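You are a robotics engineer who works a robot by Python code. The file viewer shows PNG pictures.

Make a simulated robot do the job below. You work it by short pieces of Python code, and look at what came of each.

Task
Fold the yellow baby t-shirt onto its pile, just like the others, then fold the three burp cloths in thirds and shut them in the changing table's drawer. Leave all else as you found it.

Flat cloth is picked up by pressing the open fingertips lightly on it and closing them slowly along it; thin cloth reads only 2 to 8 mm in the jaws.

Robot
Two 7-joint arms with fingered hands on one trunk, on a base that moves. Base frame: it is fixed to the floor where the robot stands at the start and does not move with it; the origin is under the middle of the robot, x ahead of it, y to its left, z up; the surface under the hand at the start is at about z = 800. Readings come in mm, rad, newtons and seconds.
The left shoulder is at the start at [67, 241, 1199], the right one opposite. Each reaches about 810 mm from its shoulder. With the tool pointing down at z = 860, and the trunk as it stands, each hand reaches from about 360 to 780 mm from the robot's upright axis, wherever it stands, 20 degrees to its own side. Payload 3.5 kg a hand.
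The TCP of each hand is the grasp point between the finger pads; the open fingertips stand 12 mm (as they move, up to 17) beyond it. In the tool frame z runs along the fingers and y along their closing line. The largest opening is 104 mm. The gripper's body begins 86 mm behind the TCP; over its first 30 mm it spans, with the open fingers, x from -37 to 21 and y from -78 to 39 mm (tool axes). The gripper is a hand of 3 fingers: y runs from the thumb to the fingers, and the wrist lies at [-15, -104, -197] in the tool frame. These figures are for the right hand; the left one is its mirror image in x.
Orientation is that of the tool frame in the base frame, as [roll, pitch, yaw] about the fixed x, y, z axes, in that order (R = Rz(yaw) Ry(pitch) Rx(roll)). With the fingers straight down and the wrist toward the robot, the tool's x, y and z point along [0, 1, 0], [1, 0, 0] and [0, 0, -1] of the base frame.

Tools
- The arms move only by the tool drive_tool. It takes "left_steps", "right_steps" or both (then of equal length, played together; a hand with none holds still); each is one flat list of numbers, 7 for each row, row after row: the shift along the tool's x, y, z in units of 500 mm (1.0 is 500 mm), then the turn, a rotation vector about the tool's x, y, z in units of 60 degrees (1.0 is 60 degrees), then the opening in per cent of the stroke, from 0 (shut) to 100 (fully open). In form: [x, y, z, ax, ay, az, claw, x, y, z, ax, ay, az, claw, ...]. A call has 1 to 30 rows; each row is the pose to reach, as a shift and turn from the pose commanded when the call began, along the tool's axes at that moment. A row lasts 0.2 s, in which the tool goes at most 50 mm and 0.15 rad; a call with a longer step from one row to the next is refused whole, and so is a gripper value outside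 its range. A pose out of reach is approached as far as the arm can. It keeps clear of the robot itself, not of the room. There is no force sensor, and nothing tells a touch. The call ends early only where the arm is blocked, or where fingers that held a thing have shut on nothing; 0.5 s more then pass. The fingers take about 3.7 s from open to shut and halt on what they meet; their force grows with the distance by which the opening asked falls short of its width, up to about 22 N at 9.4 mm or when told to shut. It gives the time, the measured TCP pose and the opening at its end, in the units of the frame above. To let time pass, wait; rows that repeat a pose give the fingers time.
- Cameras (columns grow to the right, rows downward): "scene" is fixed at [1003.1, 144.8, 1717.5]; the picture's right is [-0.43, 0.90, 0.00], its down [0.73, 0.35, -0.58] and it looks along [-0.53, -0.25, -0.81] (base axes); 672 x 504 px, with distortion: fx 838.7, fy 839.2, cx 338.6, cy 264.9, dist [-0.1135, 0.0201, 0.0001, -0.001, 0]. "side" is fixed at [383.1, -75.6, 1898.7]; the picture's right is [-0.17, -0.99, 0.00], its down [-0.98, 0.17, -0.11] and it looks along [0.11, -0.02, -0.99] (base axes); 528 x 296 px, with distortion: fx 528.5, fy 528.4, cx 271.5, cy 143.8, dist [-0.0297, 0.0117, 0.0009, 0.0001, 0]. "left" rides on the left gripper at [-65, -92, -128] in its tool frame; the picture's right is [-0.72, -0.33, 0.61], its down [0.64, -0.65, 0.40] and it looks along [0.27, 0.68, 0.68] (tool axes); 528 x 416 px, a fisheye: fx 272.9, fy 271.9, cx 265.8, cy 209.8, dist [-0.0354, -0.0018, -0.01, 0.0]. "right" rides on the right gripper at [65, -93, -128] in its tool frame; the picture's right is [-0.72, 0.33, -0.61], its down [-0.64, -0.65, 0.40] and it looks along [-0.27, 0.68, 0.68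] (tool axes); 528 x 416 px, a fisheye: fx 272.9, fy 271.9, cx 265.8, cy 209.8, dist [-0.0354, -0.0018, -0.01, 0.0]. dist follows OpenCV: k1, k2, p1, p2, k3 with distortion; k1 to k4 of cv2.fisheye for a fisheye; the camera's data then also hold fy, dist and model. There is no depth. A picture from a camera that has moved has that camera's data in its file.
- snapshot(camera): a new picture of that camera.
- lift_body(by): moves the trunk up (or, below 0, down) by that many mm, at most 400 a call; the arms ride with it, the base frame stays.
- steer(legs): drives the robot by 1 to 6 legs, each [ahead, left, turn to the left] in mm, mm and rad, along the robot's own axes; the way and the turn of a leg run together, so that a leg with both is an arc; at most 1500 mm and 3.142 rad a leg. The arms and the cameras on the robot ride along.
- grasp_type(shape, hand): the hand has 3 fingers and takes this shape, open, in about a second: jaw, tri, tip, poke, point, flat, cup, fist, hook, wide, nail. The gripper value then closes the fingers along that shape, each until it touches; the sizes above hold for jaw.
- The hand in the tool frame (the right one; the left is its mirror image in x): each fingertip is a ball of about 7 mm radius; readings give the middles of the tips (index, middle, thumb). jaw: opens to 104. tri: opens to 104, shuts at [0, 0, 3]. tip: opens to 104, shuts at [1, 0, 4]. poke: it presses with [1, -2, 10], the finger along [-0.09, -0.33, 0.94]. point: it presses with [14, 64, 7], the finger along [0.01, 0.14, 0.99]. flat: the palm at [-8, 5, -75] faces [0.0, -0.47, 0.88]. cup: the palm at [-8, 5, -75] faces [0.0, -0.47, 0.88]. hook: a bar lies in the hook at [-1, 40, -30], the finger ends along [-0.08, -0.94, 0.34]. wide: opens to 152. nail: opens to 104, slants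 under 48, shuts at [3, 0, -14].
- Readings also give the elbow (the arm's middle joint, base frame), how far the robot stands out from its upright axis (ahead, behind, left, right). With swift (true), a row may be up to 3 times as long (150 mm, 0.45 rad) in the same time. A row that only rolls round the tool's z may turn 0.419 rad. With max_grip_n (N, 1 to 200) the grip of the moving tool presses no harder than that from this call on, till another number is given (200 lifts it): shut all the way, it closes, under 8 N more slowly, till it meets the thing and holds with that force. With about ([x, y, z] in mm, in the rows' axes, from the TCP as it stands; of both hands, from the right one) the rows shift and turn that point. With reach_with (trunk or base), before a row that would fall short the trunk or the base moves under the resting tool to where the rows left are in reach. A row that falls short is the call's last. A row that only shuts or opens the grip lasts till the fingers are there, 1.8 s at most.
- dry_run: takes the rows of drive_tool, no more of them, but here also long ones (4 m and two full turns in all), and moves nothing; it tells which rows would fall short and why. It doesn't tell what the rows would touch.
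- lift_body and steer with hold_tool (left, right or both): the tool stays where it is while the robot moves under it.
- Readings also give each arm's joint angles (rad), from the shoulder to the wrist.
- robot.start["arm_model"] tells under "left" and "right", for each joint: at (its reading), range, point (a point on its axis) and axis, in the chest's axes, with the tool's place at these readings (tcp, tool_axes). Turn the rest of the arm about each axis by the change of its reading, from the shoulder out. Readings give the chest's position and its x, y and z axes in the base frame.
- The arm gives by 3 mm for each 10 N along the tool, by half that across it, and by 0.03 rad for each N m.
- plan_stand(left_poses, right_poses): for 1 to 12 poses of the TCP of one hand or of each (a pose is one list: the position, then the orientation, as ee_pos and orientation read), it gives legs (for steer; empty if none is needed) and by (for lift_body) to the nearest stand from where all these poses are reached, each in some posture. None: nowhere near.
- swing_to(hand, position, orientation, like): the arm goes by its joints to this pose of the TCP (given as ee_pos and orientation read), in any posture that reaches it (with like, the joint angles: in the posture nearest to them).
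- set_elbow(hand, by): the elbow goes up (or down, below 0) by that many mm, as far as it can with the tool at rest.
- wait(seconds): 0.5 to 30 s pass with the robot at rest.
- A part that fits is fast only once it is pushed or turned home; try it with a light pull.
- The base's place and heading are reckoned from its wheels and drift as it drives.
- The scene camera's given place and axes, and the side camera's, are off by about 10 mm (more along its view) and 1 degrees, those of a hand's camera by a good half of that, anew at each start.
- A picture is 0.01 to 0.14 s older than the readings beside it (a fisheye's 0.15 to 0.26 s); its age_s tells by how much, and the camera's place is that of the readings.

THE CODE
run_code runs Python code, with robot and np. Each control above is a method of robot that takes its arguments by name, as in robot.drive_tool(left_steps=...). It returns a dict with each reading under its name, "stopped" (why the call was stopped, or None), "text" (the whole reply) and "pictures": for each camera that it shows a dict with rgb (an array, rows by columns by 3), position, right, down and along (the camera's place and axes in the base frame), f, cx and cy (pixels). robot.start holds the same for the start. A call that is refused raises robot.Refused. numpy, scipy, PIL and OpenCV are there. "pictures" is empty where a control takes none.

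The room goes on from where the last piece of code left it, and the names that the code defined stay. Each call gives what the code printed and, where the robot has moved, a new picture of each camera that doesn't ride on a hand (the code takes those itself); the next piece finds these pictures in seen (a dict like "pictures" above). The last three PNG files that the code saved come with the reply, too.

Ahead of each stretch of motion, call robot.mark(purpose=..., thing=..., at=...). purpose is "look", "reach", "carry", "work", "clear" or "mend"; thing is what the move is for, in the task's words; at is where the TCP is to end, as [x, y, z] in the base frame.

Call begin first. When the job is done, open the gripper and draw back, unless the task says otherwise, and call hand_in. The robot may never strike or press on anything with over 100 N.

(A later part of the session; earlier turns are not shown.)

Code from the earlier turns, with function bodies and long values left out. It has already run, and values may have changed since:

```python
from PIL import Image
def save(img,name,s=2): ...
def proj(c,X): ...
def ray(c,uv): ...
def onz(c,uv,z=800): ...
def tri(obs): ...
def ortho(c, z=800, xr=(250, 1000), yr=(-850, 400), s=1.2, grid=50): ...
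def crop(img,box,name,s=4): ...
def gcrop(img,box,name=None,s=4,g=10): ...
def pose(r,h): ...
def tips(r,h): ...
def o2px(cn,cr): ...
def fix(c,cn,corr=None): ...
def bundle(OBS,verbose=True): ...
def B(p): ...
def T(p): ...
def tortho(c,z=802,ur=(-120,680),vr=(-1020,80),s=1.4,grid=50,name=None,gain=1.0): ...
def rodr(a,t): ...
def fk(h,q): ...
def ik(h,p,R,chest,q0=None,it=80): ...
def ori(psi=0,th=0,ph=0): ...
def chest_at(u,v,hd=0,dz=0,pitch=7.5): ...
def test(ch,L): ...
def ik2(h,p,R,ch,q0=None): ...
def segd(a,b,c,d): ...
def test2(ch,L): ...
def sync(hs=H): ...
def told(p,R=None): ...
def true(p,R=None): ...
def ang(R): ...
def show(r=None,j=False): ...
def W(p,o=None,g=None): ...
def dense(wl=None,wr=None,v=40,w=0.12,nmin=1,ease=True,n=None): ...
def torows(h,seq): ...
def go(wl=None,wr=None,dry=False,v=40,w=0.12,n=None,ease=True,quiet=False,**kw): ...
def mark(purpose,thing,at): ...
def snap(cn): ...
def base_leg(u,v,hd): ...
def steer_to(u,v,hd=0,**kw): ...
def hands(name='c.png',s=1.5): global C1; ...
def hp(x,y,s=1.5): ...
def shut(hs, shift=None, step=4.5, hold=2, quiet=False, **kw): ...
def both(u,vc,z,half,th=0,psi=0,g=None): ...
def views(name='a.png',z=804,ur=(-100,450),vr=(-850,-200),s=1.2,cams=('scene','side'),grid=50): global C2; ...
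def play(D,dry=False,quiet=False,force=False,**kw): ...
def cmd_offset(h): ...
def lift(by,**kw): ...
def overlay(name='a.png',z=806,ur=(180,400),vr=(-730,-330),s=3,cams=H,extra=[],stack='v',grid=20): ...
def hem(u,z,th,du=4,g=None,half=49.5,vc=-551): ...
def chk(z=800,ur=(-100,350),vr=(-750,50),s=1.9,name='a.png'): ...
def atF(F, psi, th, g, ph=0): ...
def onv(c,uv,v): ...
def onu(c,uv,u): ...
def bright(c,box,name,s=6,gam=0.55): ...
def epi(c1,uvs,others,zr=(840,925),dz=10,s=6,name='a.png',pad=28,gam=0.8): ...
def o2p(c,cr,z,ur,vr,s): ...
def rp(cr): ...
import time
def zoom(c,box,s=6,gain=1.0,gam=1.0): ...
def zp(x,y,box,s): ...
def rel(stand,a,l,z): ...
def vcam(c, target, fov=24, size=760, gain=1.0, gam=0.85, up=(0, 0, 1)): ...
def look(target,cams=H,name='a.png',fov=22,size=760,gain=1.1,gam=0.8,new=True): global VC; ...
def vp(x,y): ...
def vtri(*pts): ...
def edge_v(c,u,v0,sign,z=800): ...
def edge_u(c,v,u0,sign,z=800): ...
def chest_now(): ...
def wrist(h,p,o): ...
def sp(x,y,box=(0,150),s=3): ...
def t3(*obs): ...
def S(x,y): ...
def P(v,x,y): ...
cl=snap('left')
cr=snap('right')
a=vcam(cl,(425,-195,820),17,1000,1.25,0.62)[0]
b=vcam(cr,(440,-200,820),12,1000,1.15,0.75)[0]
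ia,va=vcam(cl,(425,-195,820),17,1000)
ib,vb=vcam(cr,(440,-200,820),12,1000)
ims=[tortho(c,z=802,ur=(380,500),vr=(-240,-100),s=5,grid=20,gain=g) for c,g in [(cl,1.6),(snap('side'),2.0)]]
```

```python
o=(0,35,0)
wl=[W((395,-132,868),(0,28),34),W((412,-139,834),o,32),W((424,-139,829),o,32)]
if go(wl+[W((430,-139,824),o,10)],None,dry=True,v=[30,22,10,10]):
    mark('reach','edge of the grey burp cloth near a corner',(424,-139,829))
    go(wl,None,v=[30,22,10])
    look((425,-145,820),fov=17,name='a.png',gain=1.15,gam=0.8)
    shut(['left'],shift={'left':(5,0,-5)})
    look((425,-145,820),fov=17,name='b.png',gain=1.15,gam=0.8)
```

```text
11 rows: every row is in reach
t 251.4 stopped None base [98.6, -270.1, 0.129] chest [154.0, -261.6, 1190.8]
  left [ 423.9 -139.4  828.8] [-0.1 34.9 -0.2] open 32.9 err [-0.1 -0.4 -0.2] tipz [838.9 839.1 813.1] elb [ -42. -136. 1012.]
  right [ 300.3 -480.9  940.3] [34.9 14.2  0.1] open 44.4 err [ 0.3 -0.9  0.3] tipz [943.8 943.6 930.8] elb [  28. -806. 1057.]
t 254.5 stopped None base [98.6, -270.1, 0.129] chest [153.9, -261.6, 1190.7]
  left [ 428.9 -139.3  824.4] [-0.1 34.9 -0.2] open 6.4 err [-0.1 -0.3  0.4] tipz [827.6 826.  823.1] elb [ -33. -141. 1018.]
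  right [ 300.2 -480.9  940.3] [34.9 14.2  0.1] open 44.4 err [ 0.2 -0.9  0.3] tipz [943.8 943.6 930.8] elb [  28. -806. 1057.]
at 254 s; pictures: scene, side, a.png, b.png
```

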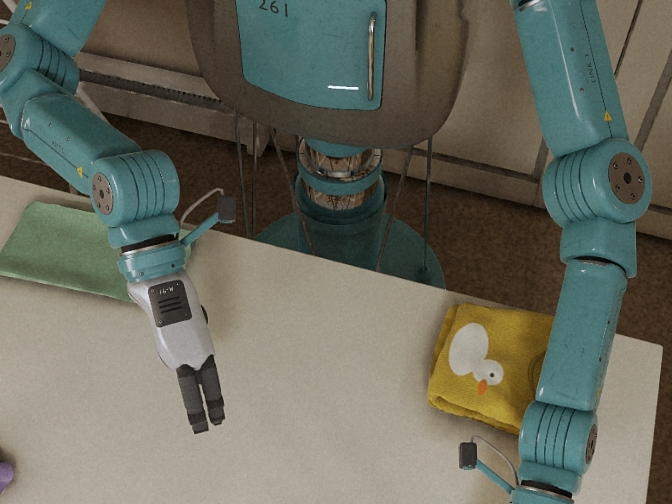

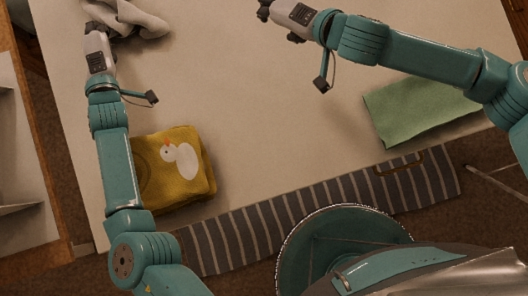

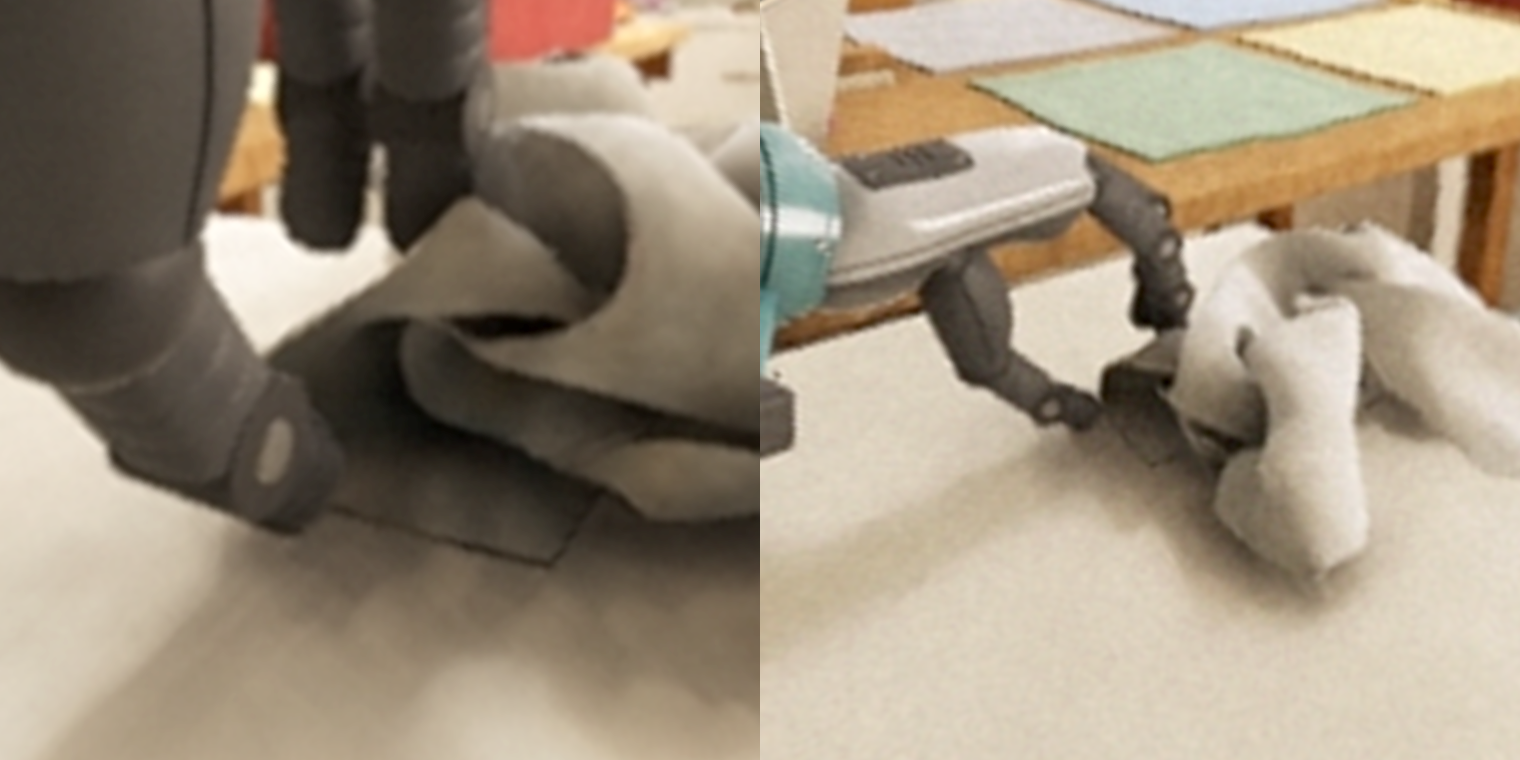

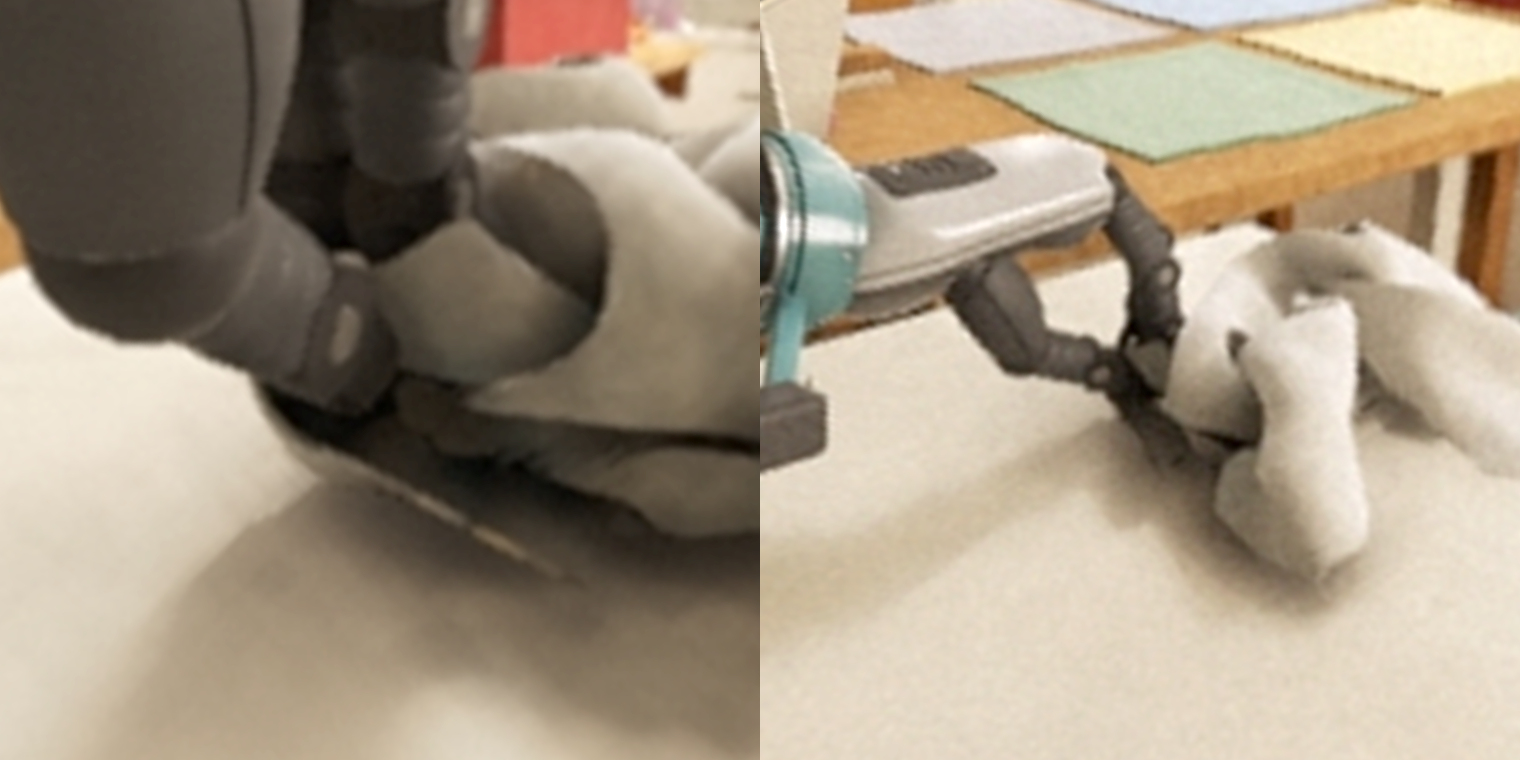

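```python
wl=[W((405,-160,890),(0,35),0),W((355,-270,1050),(-5,42),0),W((335,-360,1240),(-10,50),0)]
wr=[W((295,-505,950),(35,17),44),W((285,-560,975),(37,25),46),W((275,-590,990),(38,30),48)]
if go(wl,wr,dry=True,v=[25,40,40]):
    mark('work','grey burp cloth (lift so it falls open)',(335,-360,1240))
    go(wl,wr,v=[25,40,40])
    hands()
    zoom(snap('scene'),(100,150,600,504),3,1.25,0.9).save('a.png')
```

```text
15 rows: every row is in reach
t 258.0 stopped None base [98.6, -270.1, 0.129] chest [154.0, -261.4, 1190.3]
  left [ 335.1 -360.  1239.6] [-10.   49.9   0. ] open 2.1 err [ 0.1  0.  -0.4] tipz [1242.7 1242.4 1237.4] elb [  15. -170. 1068.]
  right [ 274.5 -591.2  990.7] [37.7 30.2  0.3] open 47.6 err [-0.5 -1.2  0.7] tipz [1002.9 1002.9  972.3] elb [ -33. -935. 1048.]
at 258 s; pictures: scene, side, c.png, a.png
```

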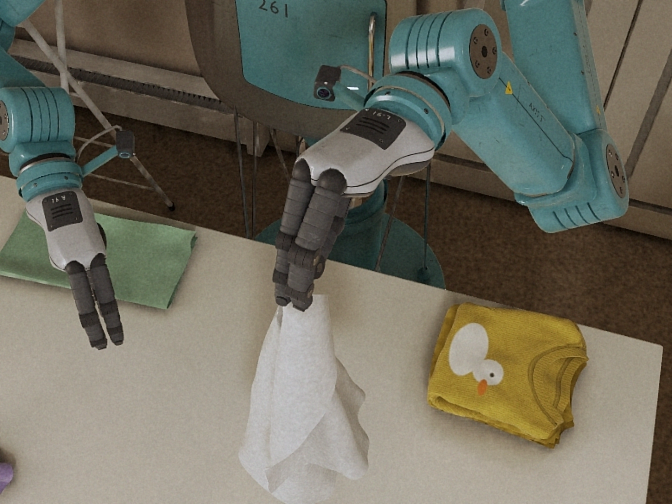

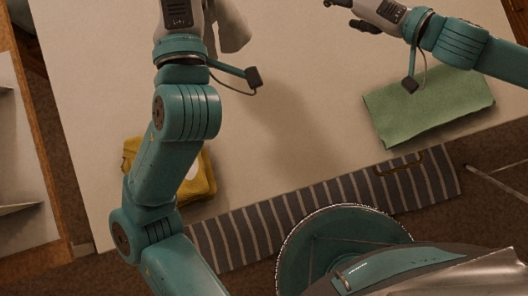

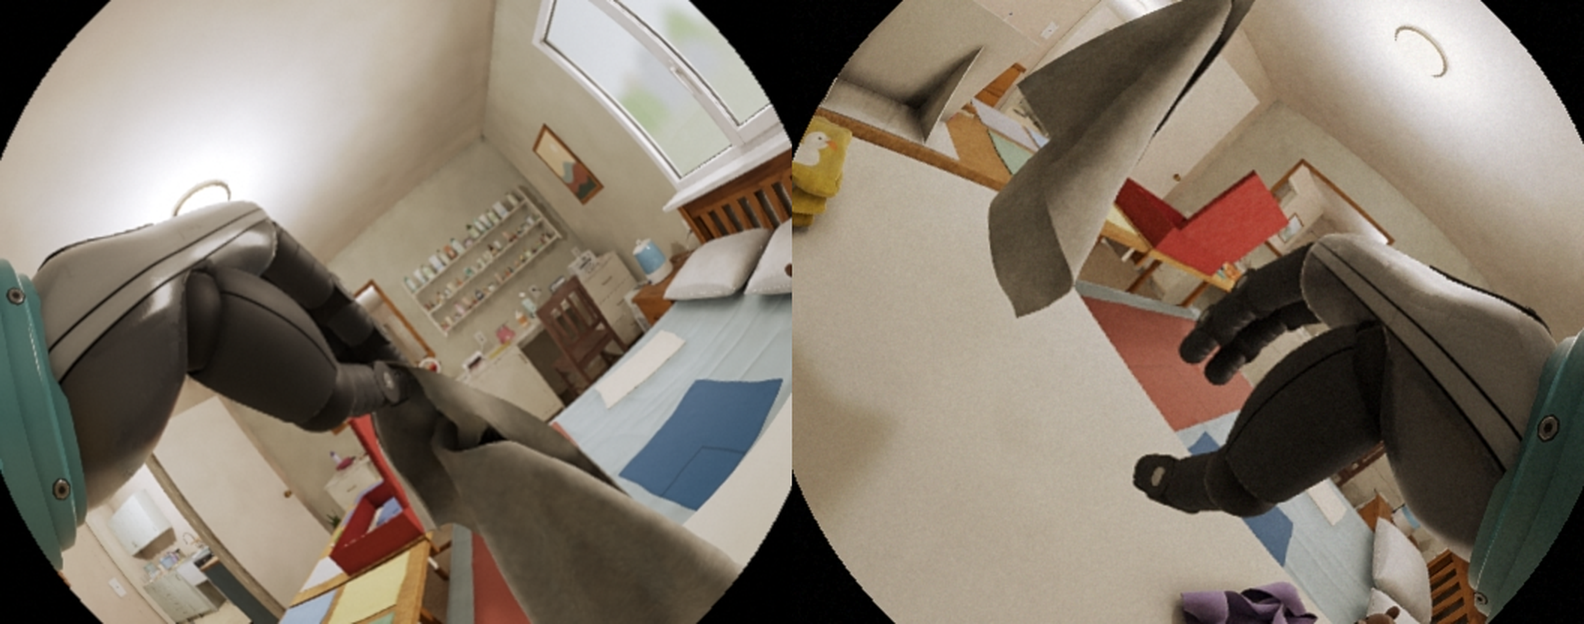

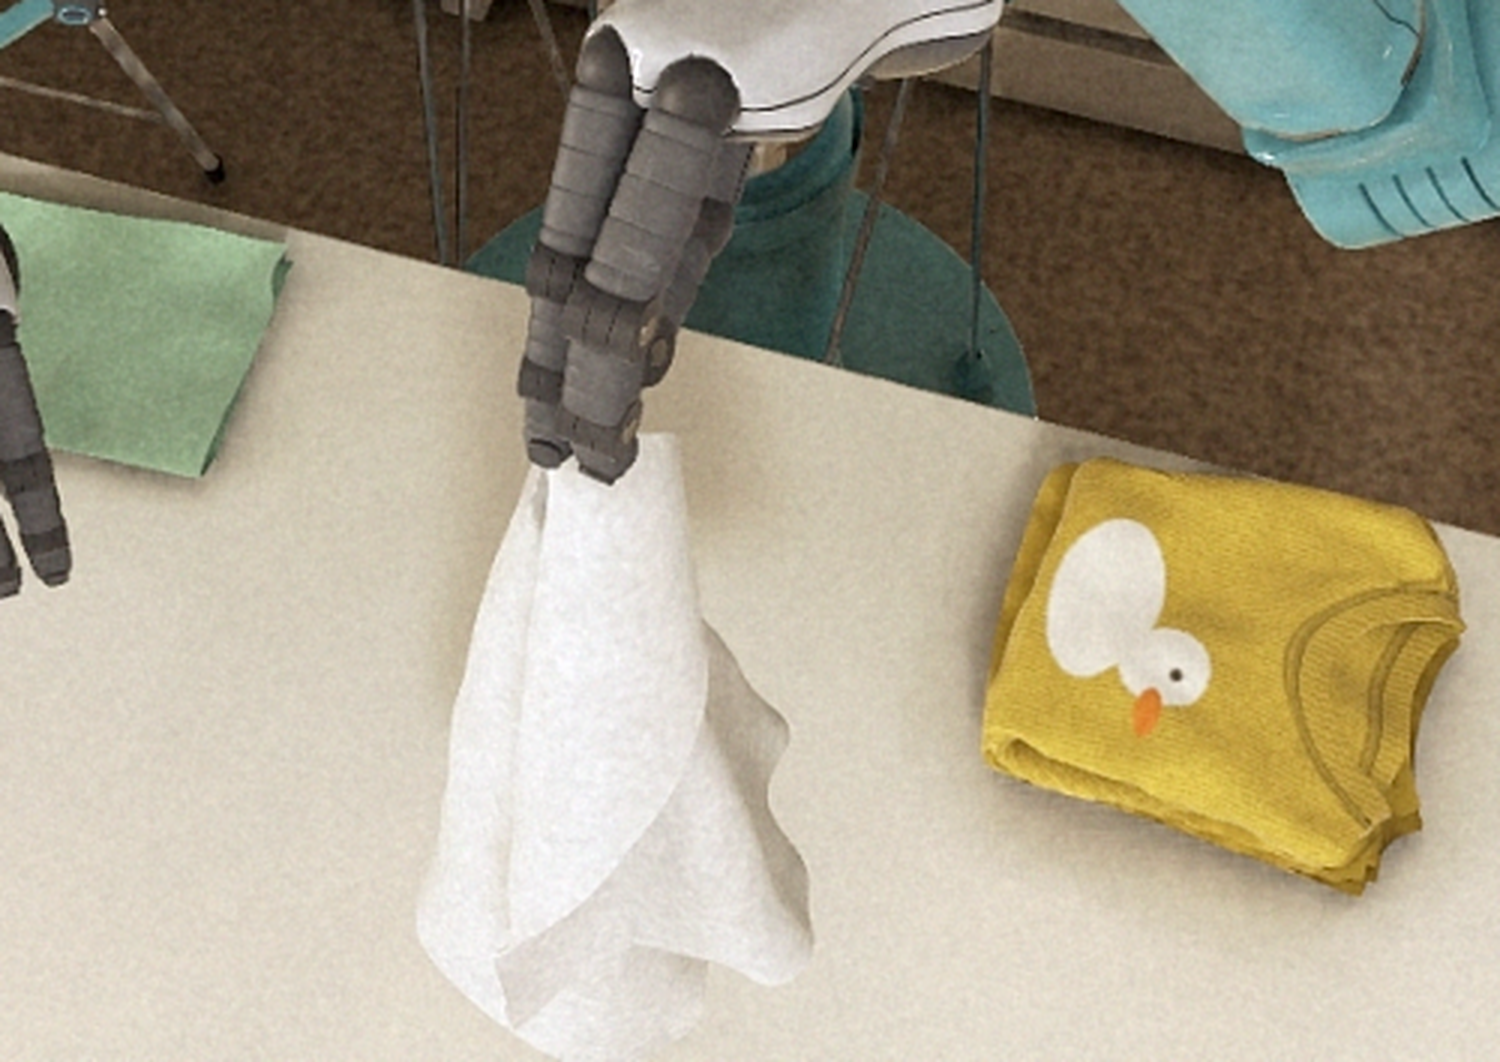

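```python
cl=snap('left'); cr=snap('right'); sc=snap('scene'); sd=snap('side')
ia,va=vcam(cl,(340,-365,1130),42,760,1.4,0.65); ib,vb=vcam(cr,(340,-365,1030),38,760,1.4,0.65)
Image.fromarray(np.hstack([ia,ib])).save('a.png')
im=Image.new('RGB',(1560,1000)); im.paste(zoom(sc,(220,270,390,504),4,1.15,2.0),(0,0)); im.paste(zoom(sd,(170,0,280,80),8,1.6,0.9),(690,0)); im.save('b.png')
```

```text
at 262 s; pictures: a.png, b.png
```

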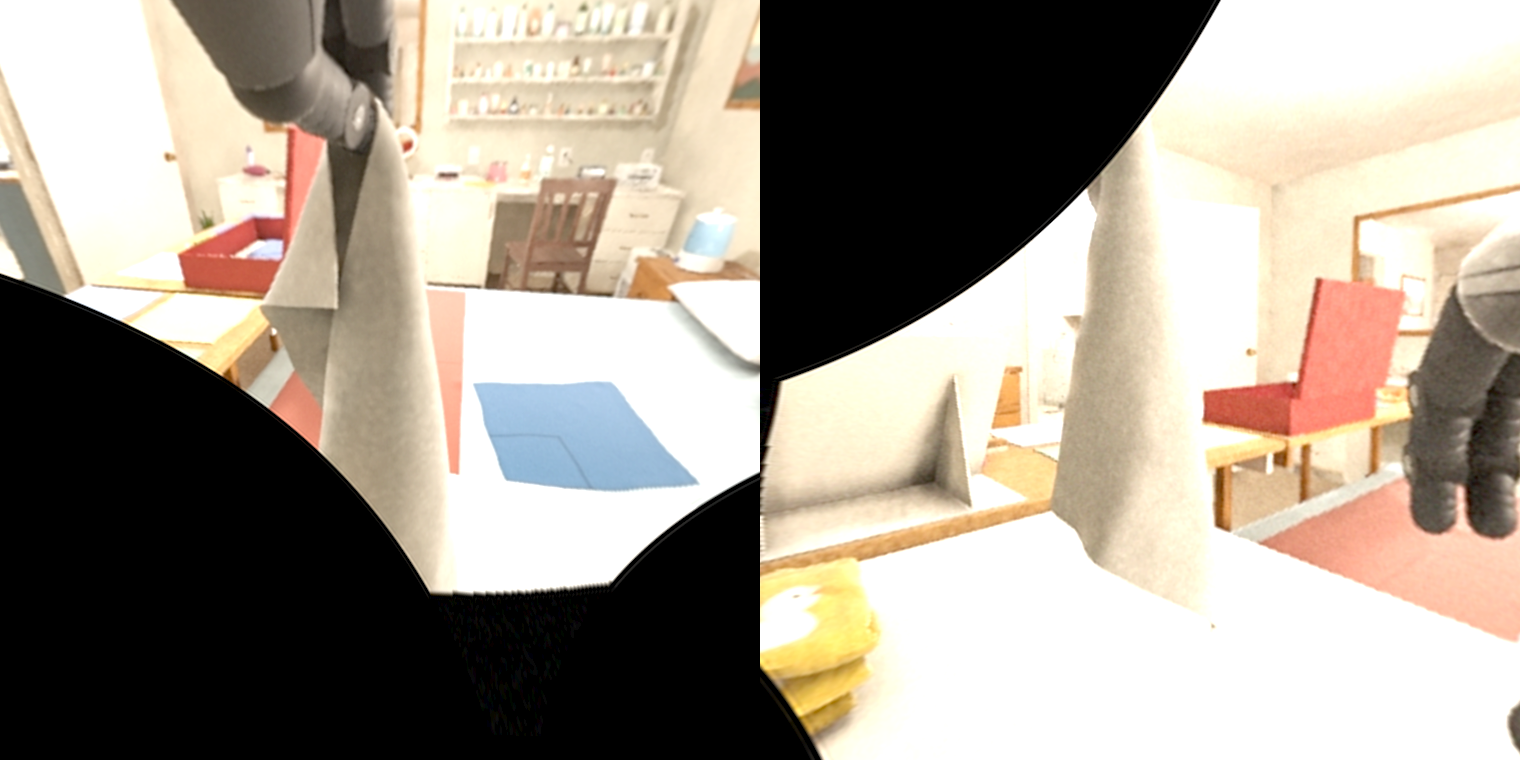

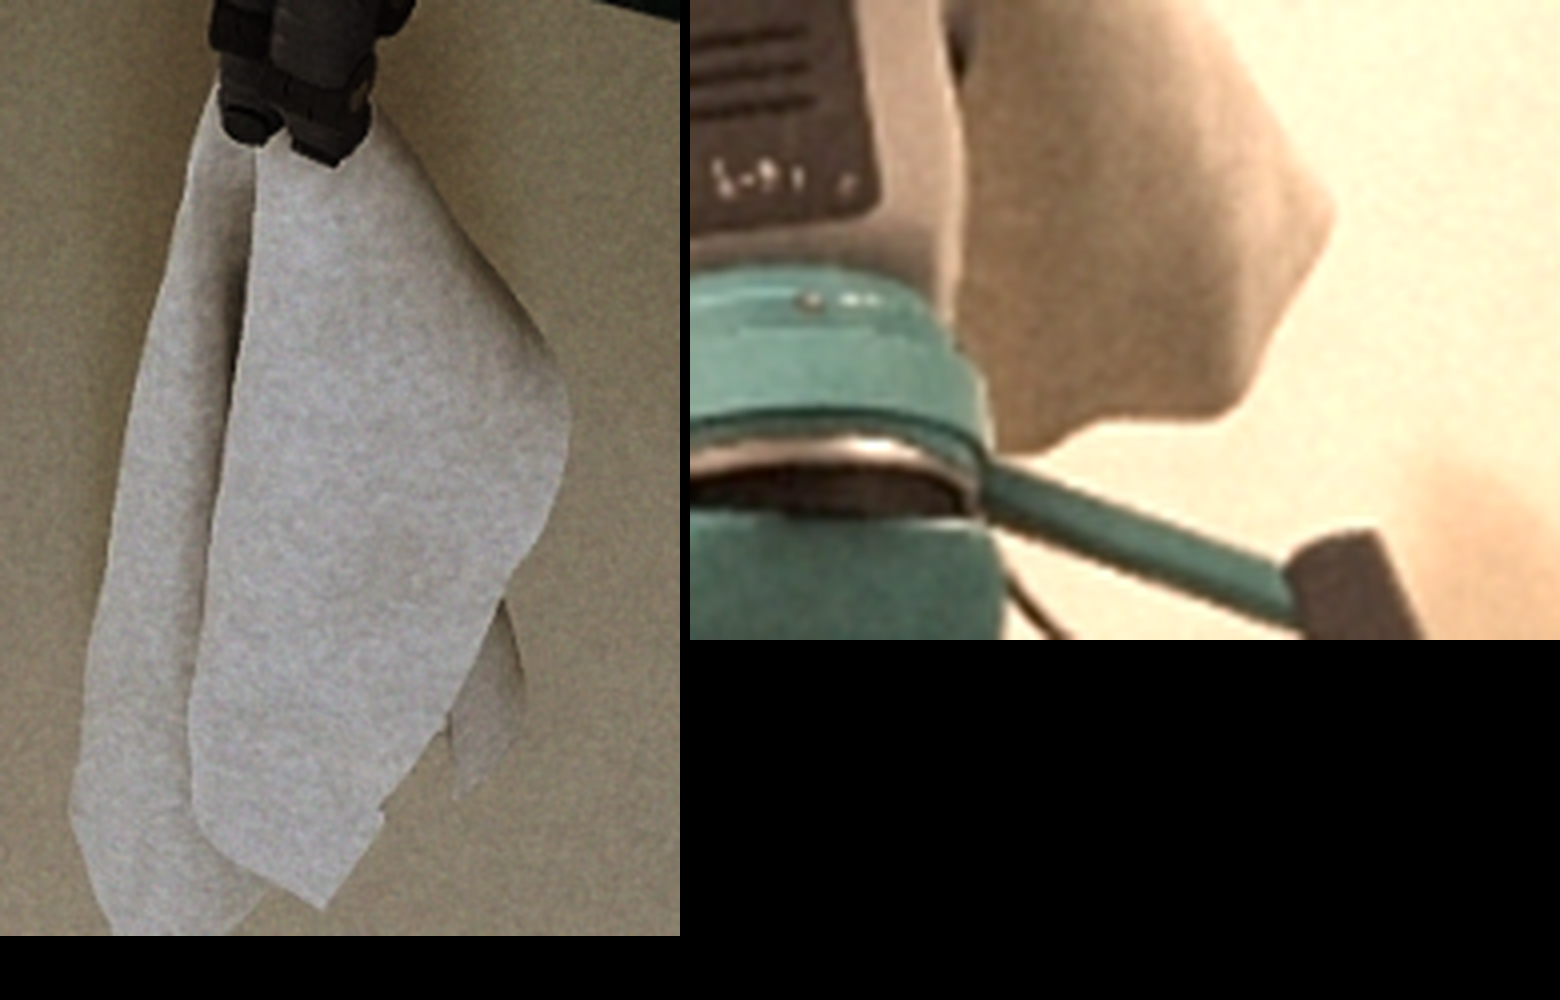

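```python
cl=snap('left'); cr=snap('right'); sc=snap('scene'); sd=snap('side')
ia,va=vcam(cl,(340,-365,1130),42,760,1.1,0.9); ib,vb=vcam(cr,(340,-365,1030),38,760,1.05,0.95)
Image.fromarray(np.hstack([ia,ib])).save('a.png')
im=Image.new('RGB',(1560,1000)); im.paste(zoom(sc,(220,270,390,504),4,1.7,2.0),(0,0)); im.paste(zoom(sd,(170,0,280,80),8,1.3,0.9),(690,0)); im.save('b.png')
hands()
```

```text
at 264 s; pictures: a.png, b.png, c.png
```

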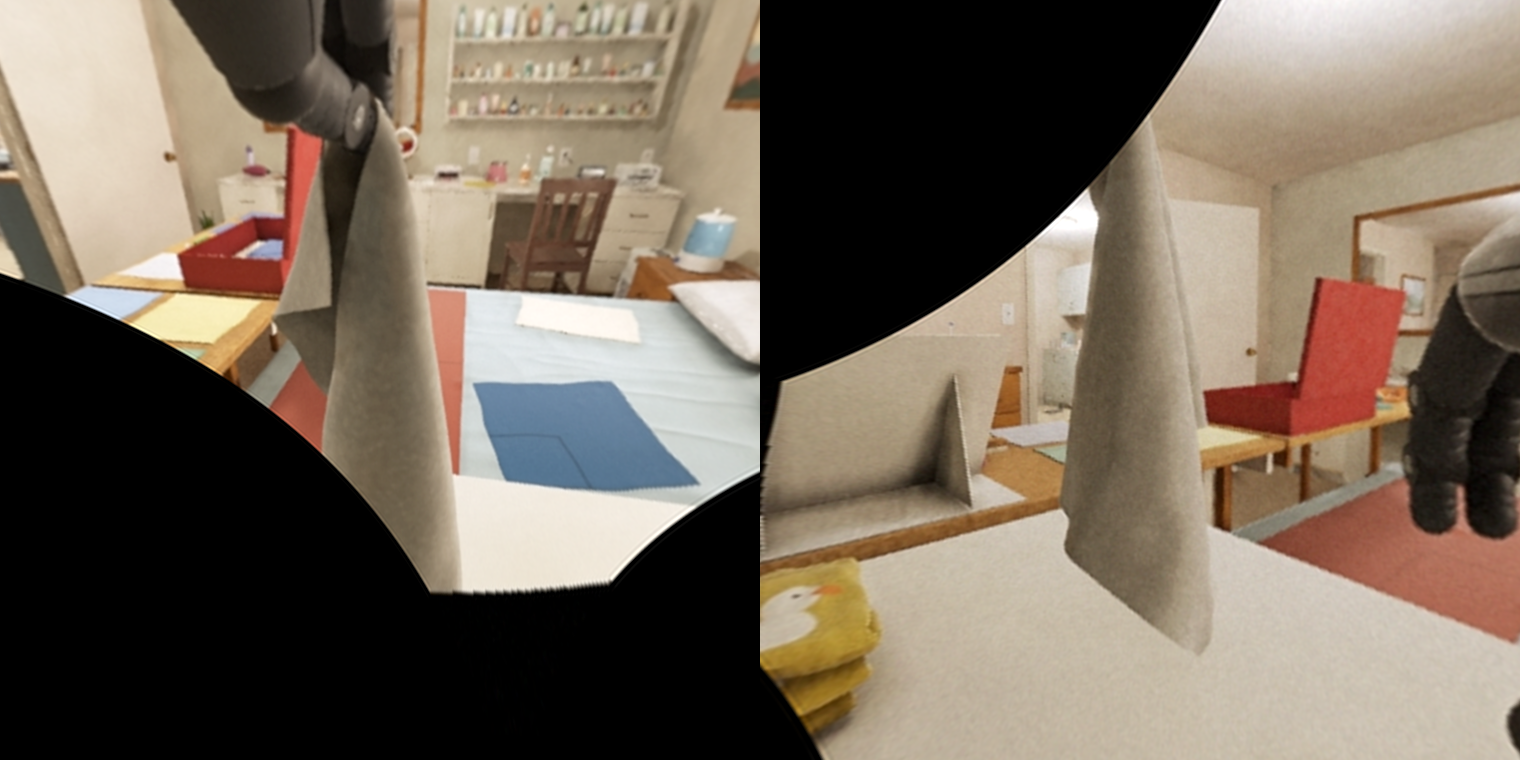

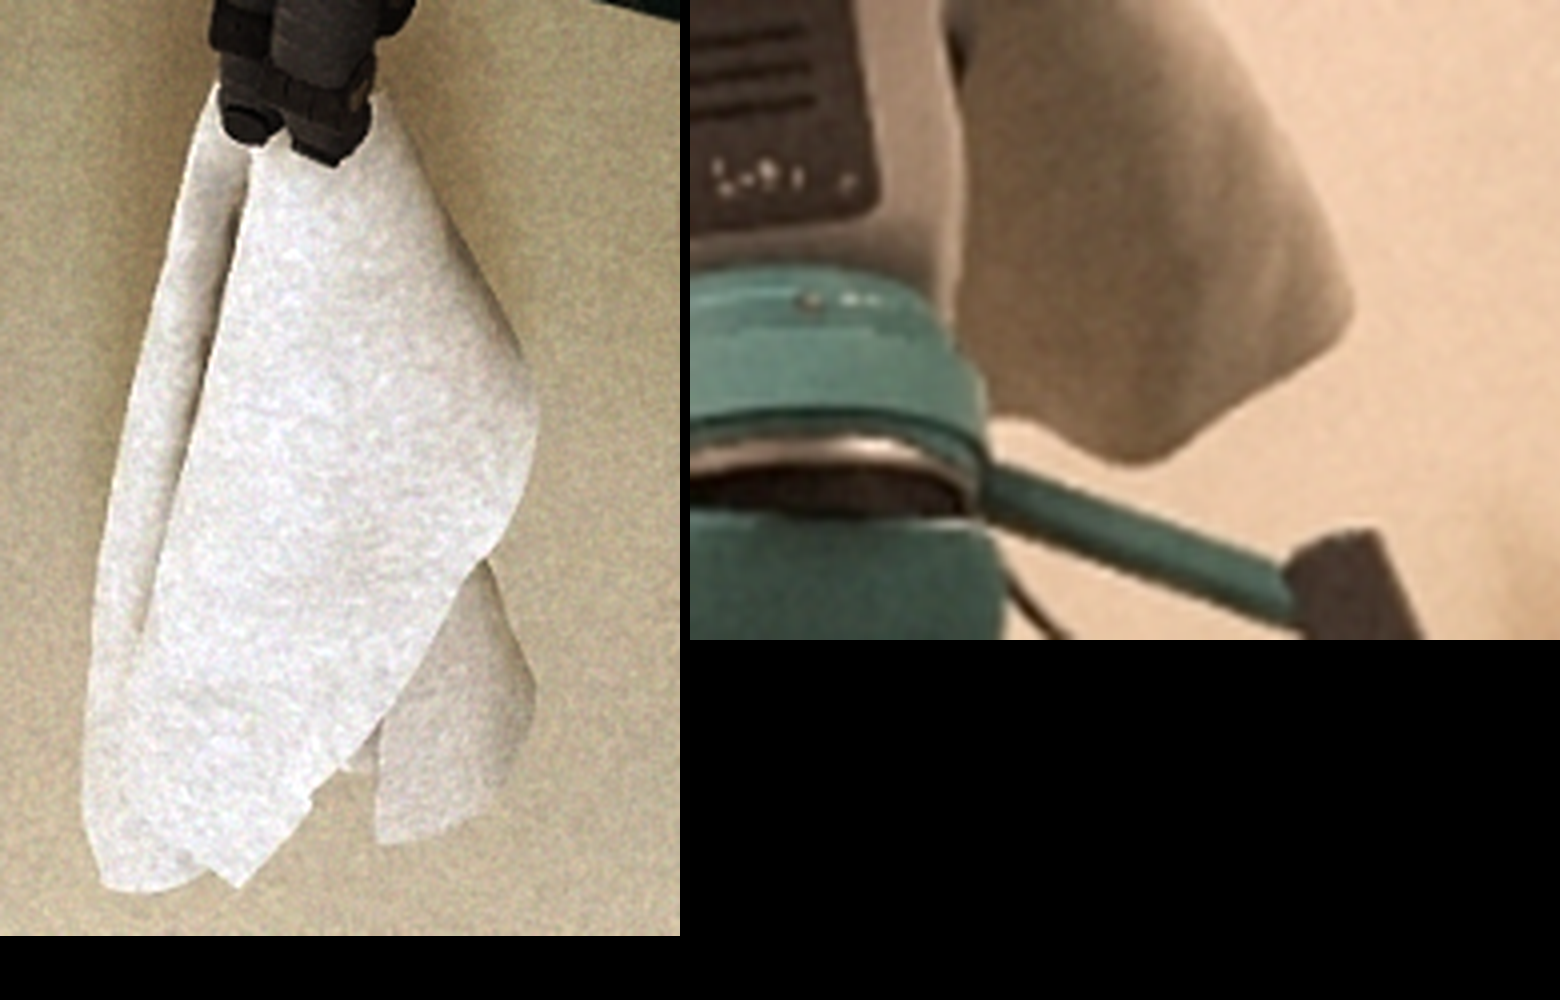

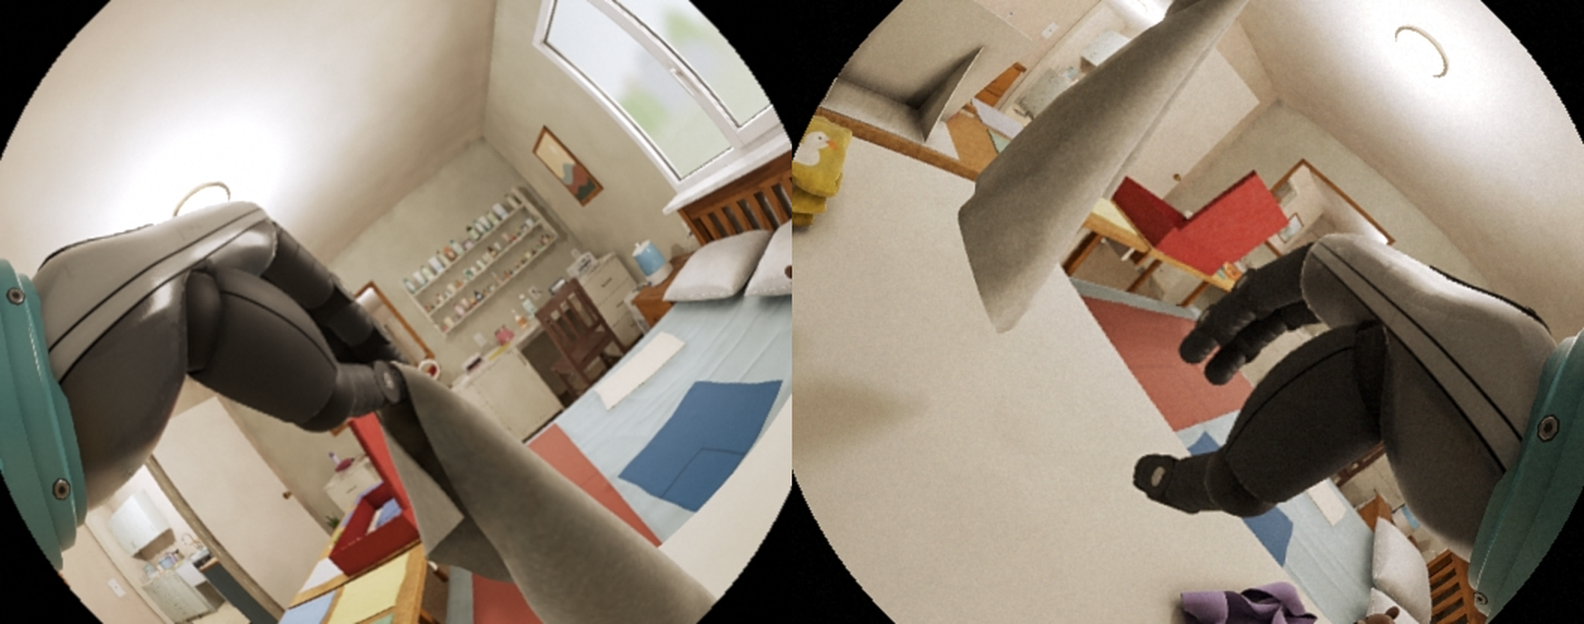

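```python
def S(x,y): return (sc,zp(x,y,(220,270),4))
PL=np.array([335,-360,1236.])
for nm,p in [('Y',(238,887)),('Z',(378,843)),('W',(103,885)),('fold',(538,420))]:
    print(nm)
    for z in (840,880,920,960,1000,1040,1080,1120,1160):
        X=T(onz(*S(*p),z))[0]; q=proj(cr,B(X)); d=np.linalg.norm(vb['uv']-q,axis=-1); j=np.unravel_index(d.argmin(),d.shape)
        print('   ',np.round(X),round(np.linalg.norm(X-PL)),'in right view',(j[1]+760,j[0]))
```

```text
Y
    [ 338. -394.  840.] 397 in right view (np.int64(1165), np.int64(657))
    [ 351. -387.  880.] 357 in right view (np.int64(1172), np.int64(591))
    [ 365. -380.  920.] 318 in right view (np.int64(1178), np.int64(529))
    [ 378. -372.  960.] 280 in right view (np.int64(1185), np.int64(470))
    [ 391. -365. 1000.] 243 in right view (np.int64(1191), np.int64(415))
    [ 405. -358. 1040.] 208 in right view (np.int64(1196), np.int64(362))
    [ 418. -351. 1080.] 177 in right view (np.int64(1202), np.int64(312))
    [ 431. -344. 1120.] 152 in right view (np.int64(1207), np.int64(265))
    [ 444. -337. 1160.] 135 in right view (np.int64(1211), np.int64(220))
Z
    [ 315. -362.  840.] 397 in right view (np.int64(1110), np.int64(649))
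    [ 329. -356.  880.] 356 in right view (np.int64(1121), np.int64(585))
    [ 343. -350.  920.] 316 in right view (np.int64(1131), np.int64(524))
    [ 358. -345.  960.] 277 in right view (np.int64(1141), np.int64(467))
    [ 372. -339. 1000.] 240 in right view (np.int64(1150), np.int64(413))
    [ 387. -333. 1040.] 204 in right view (np.int64(1159), np.int64(362))
    [ 401. -328. 1080.] 172 in right view (np.int64(1167), np.int64(313))
    [ 415. -322. 1120.] 146 in right view (np.int64(1175), np.int64(266))
    [ 430. -316. 1160.] 129 in right view (np.int64(1183), np.int64(222))
W
    [ 349. -429.  840.] 402 in right view (np.int64(1214), np.int64(677))
    [ 362. -420.  880.] 362 in right view (np.int64(1217), np.int64(606))
    [ 374. -411.  920.] 323 in right view (np.int64(1221), np.int64(539))
    [ 387. -402.  960.] 284 in right view (np.int64(1224), np.int64(477))
    [ 400. -394. 1000.] 247 in right view (np.int64(1227), np.int64(418))
    [ 413. -385. 1040.] 212 in right view (np.int64(1229), np.int64(363))
    [ 426. -376. 1080.] 181 in right view (np.int64(1232), np.int64(311))
    [ 438. -367. 1120.] 156 in right view (np.int64(1235), np.int64(263))
    [ 451. -359. 1160.] 139 in right view (np.int64(1237), np.int64(217))
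fold
    [ 177. -358.  840.] 426 in right view (np.int64(899), np.int64(752))
    [ 198. -353.  880.] 381 in right view (np.int64(933), np.int64(659))
    [ 219. -347.  920.] 337 in right view (np.int64(964), np.int64(576))
    [ 239. -342.  960.] 293 in right view (np.int64(992), np.int64(500))
    [ 260. -336. 1000.] 249 in right view (np.int64(1017), np.int64(430))
    [ 281. -331. 1040.] 205 in right view (np.int64(1040), np.int64(367))
    [ 301. -325. 1080.] 163 in right view (np.int64(1062), np.int64(309))
    [ 322. -320. 1120.] 123 in right view (np.int64(1081), np.int64(255))
    [ 343. -314. 1160.] 89 in right view (np.int64(1100), np.int64(205))
at 264 s; pictures: none, as the robot has not moved
```

```python
print(wrist('left',(230,-400,1250),(-170,0,50)),wrist('left',(230,-400,1250),(-170,0,-50)))
print(wrist('right',(180,-410,1000),(10,0,80)),wrist('right',(180,-410,1000),(10,0,-80)))
for ph in (-45,-65,-85):
  for p in [(230,-400,1250),(280,-420,1250)]:
    wl=[W((310,-370,1245),(-55,28,ph*0.45),0),W((270,-390,1250),(-110,8,ph*0.9),0),W(p,(-170,0,ph),0)]
    print(ph,p,end=' '); go(wl,None,dry=True)
```

```text
[ 308. -243. 1388.] [ 360. -540. 1365.]
[ 112. -622. 1019.] [  44. -240. 1049.]
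-45 (230, -400, 1250) 29 rows: left hand would fall short: row 12, 13, 14, 15, 16, 17, 18, 19, 20, 21, 22, 23, 24, 25, 26, 27, 28, 29 (row 12: the arm is stretched; short by 2.0 mm and 0.087 rad; no clear posture reaches the last pose from here; it does with the base 200.0 mm ahead and 0.0 to the left and the trunk moved by 150.0; with reach_with the robot looks for a place from which the rows are in reach)
-45 (280, -420, 1250) 29 rows: left hand would fall short: row 12, 13, 14, 15, 16, 17, 18, 19, 20, 21, 22, 23, 24, 25, 26, 27, 28, 29 (row 12: the arm is stretched; short by 3.0 mm and 0.087 rad; no clear posture reaches the last pose from here; it does with the base 300.0 mm ahead and 0.0 to the left and the trunk moved by 150.0; with reach_with the robot looks for a place from which the rows are in reach)
-65 (230, -400, 1250) 31 rows: left hand would fall short: row 12, 13, 14, 15, 16, 17, 18, 19, 20, 21, 22, 23, 24, 25, 26, 27, 28, 29, 30 (row 12: the arm is stretched; short by 2.0 mm and 0.087 rad; no clear posture reaches the last pose from here; it does with the base 212.0 mm ahead and -212.0 to the left and the trunk moved by -150.0; with reach_with the robot looks for a place from which the rows are in reach)
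-65 (280, -420, 1250) 31 rows: left hand would fall short: row 12, 13, 14, 15, 16, 17, 18, 19, 20, 21, 22, 23, 24, 25, 26, 27, 28, 29, 30 (row 12: the arm is stretched; short by 2.0 mm and 0.087 rad; no clear posture reaches the last pose from here; it does with the base 300.0 mm ahead and 0.0 to the left and the trunk moved by 300.0; with reach_with the robot looks for a place from which the rows are in reach)
-85 (230, -400, 1250) 33 rows: left hand would fall short: row 11, 12, 13, 14, 15, 16, 17, 18, 19, 20, 21, 22, 23, 24, 25, 26, 27, 28, 29, 30 (row 11: the arm is stretched; short by 1.0 mm and 0.07 rad; no clear posture reaches the last pose from here; it does with the base 141.0 mm ahead and -141.0 to the left and the trunk moved by -150.0; with reach_with the robot looks for a place from which the rows are in reach)
-85 (280, -420, 1250) 33 rows: left hand would fall short: row 11, 12, 13, 14, 15, 16, 17, 18, 19, 20, 21, 22, 23, 24, 25, 26, 27, 28, 29, 30 (row 11: the arm is stretched; short by 1.0 mm and 0.07 rad; no clear posture reaches the last pose from here; it does with the base 212.0 mm ahead and -212.0 to the left and the trunk moved by -150.0; with reach_with the robot looks for a place from which the rows are in reach)
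at 264 s; pictures: scene, side
```

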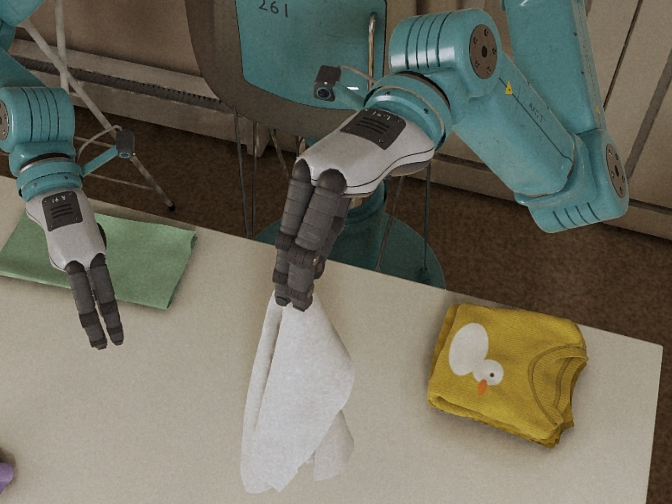

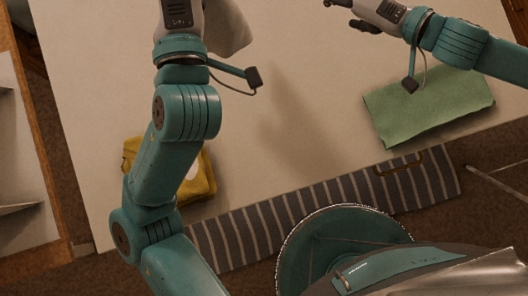

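```python
for ph in (55,80):
  for p in [(210,-410,1250),(270,-430,1250)]:
    wl=[W((310,-370,1245),(-50,35,ph*0.45),0),W((275,-390,1250),(-105,15,ph*0.9),0),W(p,(-165,0,ph),0)]
    print(ph,p,wrist('left',p,(-165,0,ph)),end=' '); go(wl,None,dry=True)
ch=chest_now()
test2(ch,[('a',(230,-420,1250),(-165,0,80),(185,-435,1000),(15,0,80)),('b',(270,-430,1250),(-165,0,80),(225,-445,1000),(15,0,80))])
```

```text
55 (210, -410, 1250) [ 271. -236. 1375.] 23 rows: every row is in reach
55 (270, -430, 1250) [ 331. -256. 1375.] 23 rows: left hand would fall short: row 22, 23 (row 22: joint 6 at its end (1 is at the shoulder); short by 4.0 mm and 0.087 rad; no clear posture reaches the last pose from here; it does with the base 100.0 mm ahead and 0.0 to the left; it does with the tool turned by [0.122, -0.279, 0.436] rad about the base axes; with reach_with the robot looks for a place from which the rows are in reach)
80 (210, -410, 1250) [ 261. -198. 1299.] 23 rows: every row is in reach
80 (270, -430, 1250) [ 321. -218. 1299.] 23 rows: every row is in reach
a | l e0 [1.6, 0.5, -0.9, 1.0, 2.6, -1.7, -2.6] el[33, -152, 1182] | r e0 [0.6, 0.2, -0.6, 1.7, 1.3, -0.7, 0.7] el[-81, -808, 934] gap 254
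b | l e0 [1.8, 0.3, -1.1, 0.5, 2.6, -1.9, -2.7] el[52, -209, 1224] | r e0 [0.7, 0.1, -0.5, 1.5, 1.3, -0.8, 0.6] el[-65, -783, 942] gap 254
at 264 s; pictures: scene, side
```

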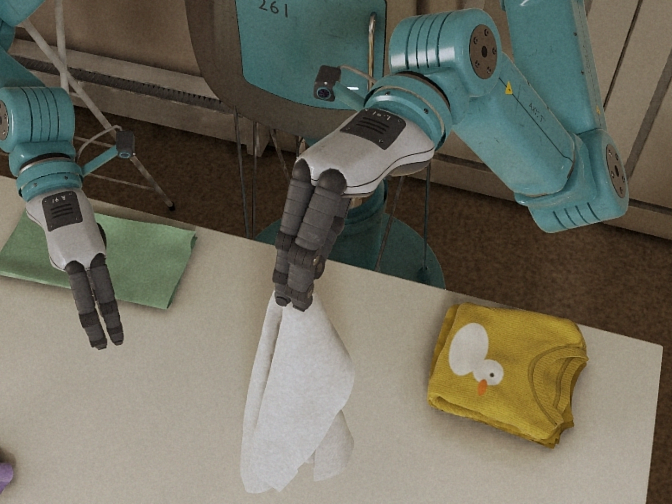

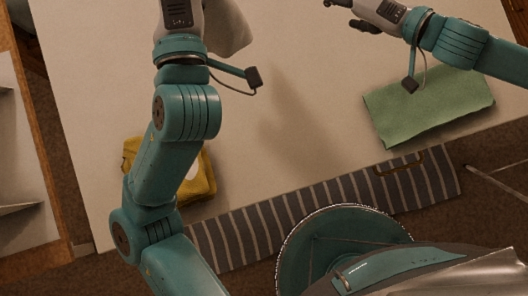

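```python
wl=[W((310,-370,1243),(-50,35,25),0),W((270,-385,1245),(-105,15,48),0),W((215,-395,1245),(-165,0,55),0)]
wr=[W((262,-588,995),(32,22,18),48),W((238,-578,1003),(23,10,42),50),W((205,-565,1010),(15,0,65),50)]
if go(wl,wr,dry=True,w=0.11):
    mark('work','grey burp cloth (turn its next corner to the right hand)',(215,-395,1245))
    go(wl,wr,w=0.11)
    time.sleep(2.5)
    cl=snap('left'); cr=snap('right'); sc=snap('scene'); sd=snap('side')
    ia,va=vcam(cl,(215,-400,1100),42,760,1.1,0.9); ib,vb=vcam(cr,(205,-405,1020),45,760,1.05,0.95)
    Image.fromarray(np.hstack([ia,ib])).save('a.png')
    hands()
```

```text
25 rows: every row is in reach
t 269.6 stopped None base [98.6, -270.1, 0.129] chest [154.2, -261.5, 1189.7]
  left [ 215.2 -395.  1244.5] [-165.    -0.1   55.1] open 2.1 err [ 0.2  0.  -0.5] tipz [1241.2 1252.7 1247. ] elb [  44. -182. 1218.]
  right [ 204.6 -566.1 1010.7] [14.8  0.2 65.2] open 49.2 err [-0.4 -1.1  0.7] tipz [1015.3  998.3 1009.5] elb [ -59. -950. 1031.]
at 272 s; pictures: scene, side, a.png, c.png
```

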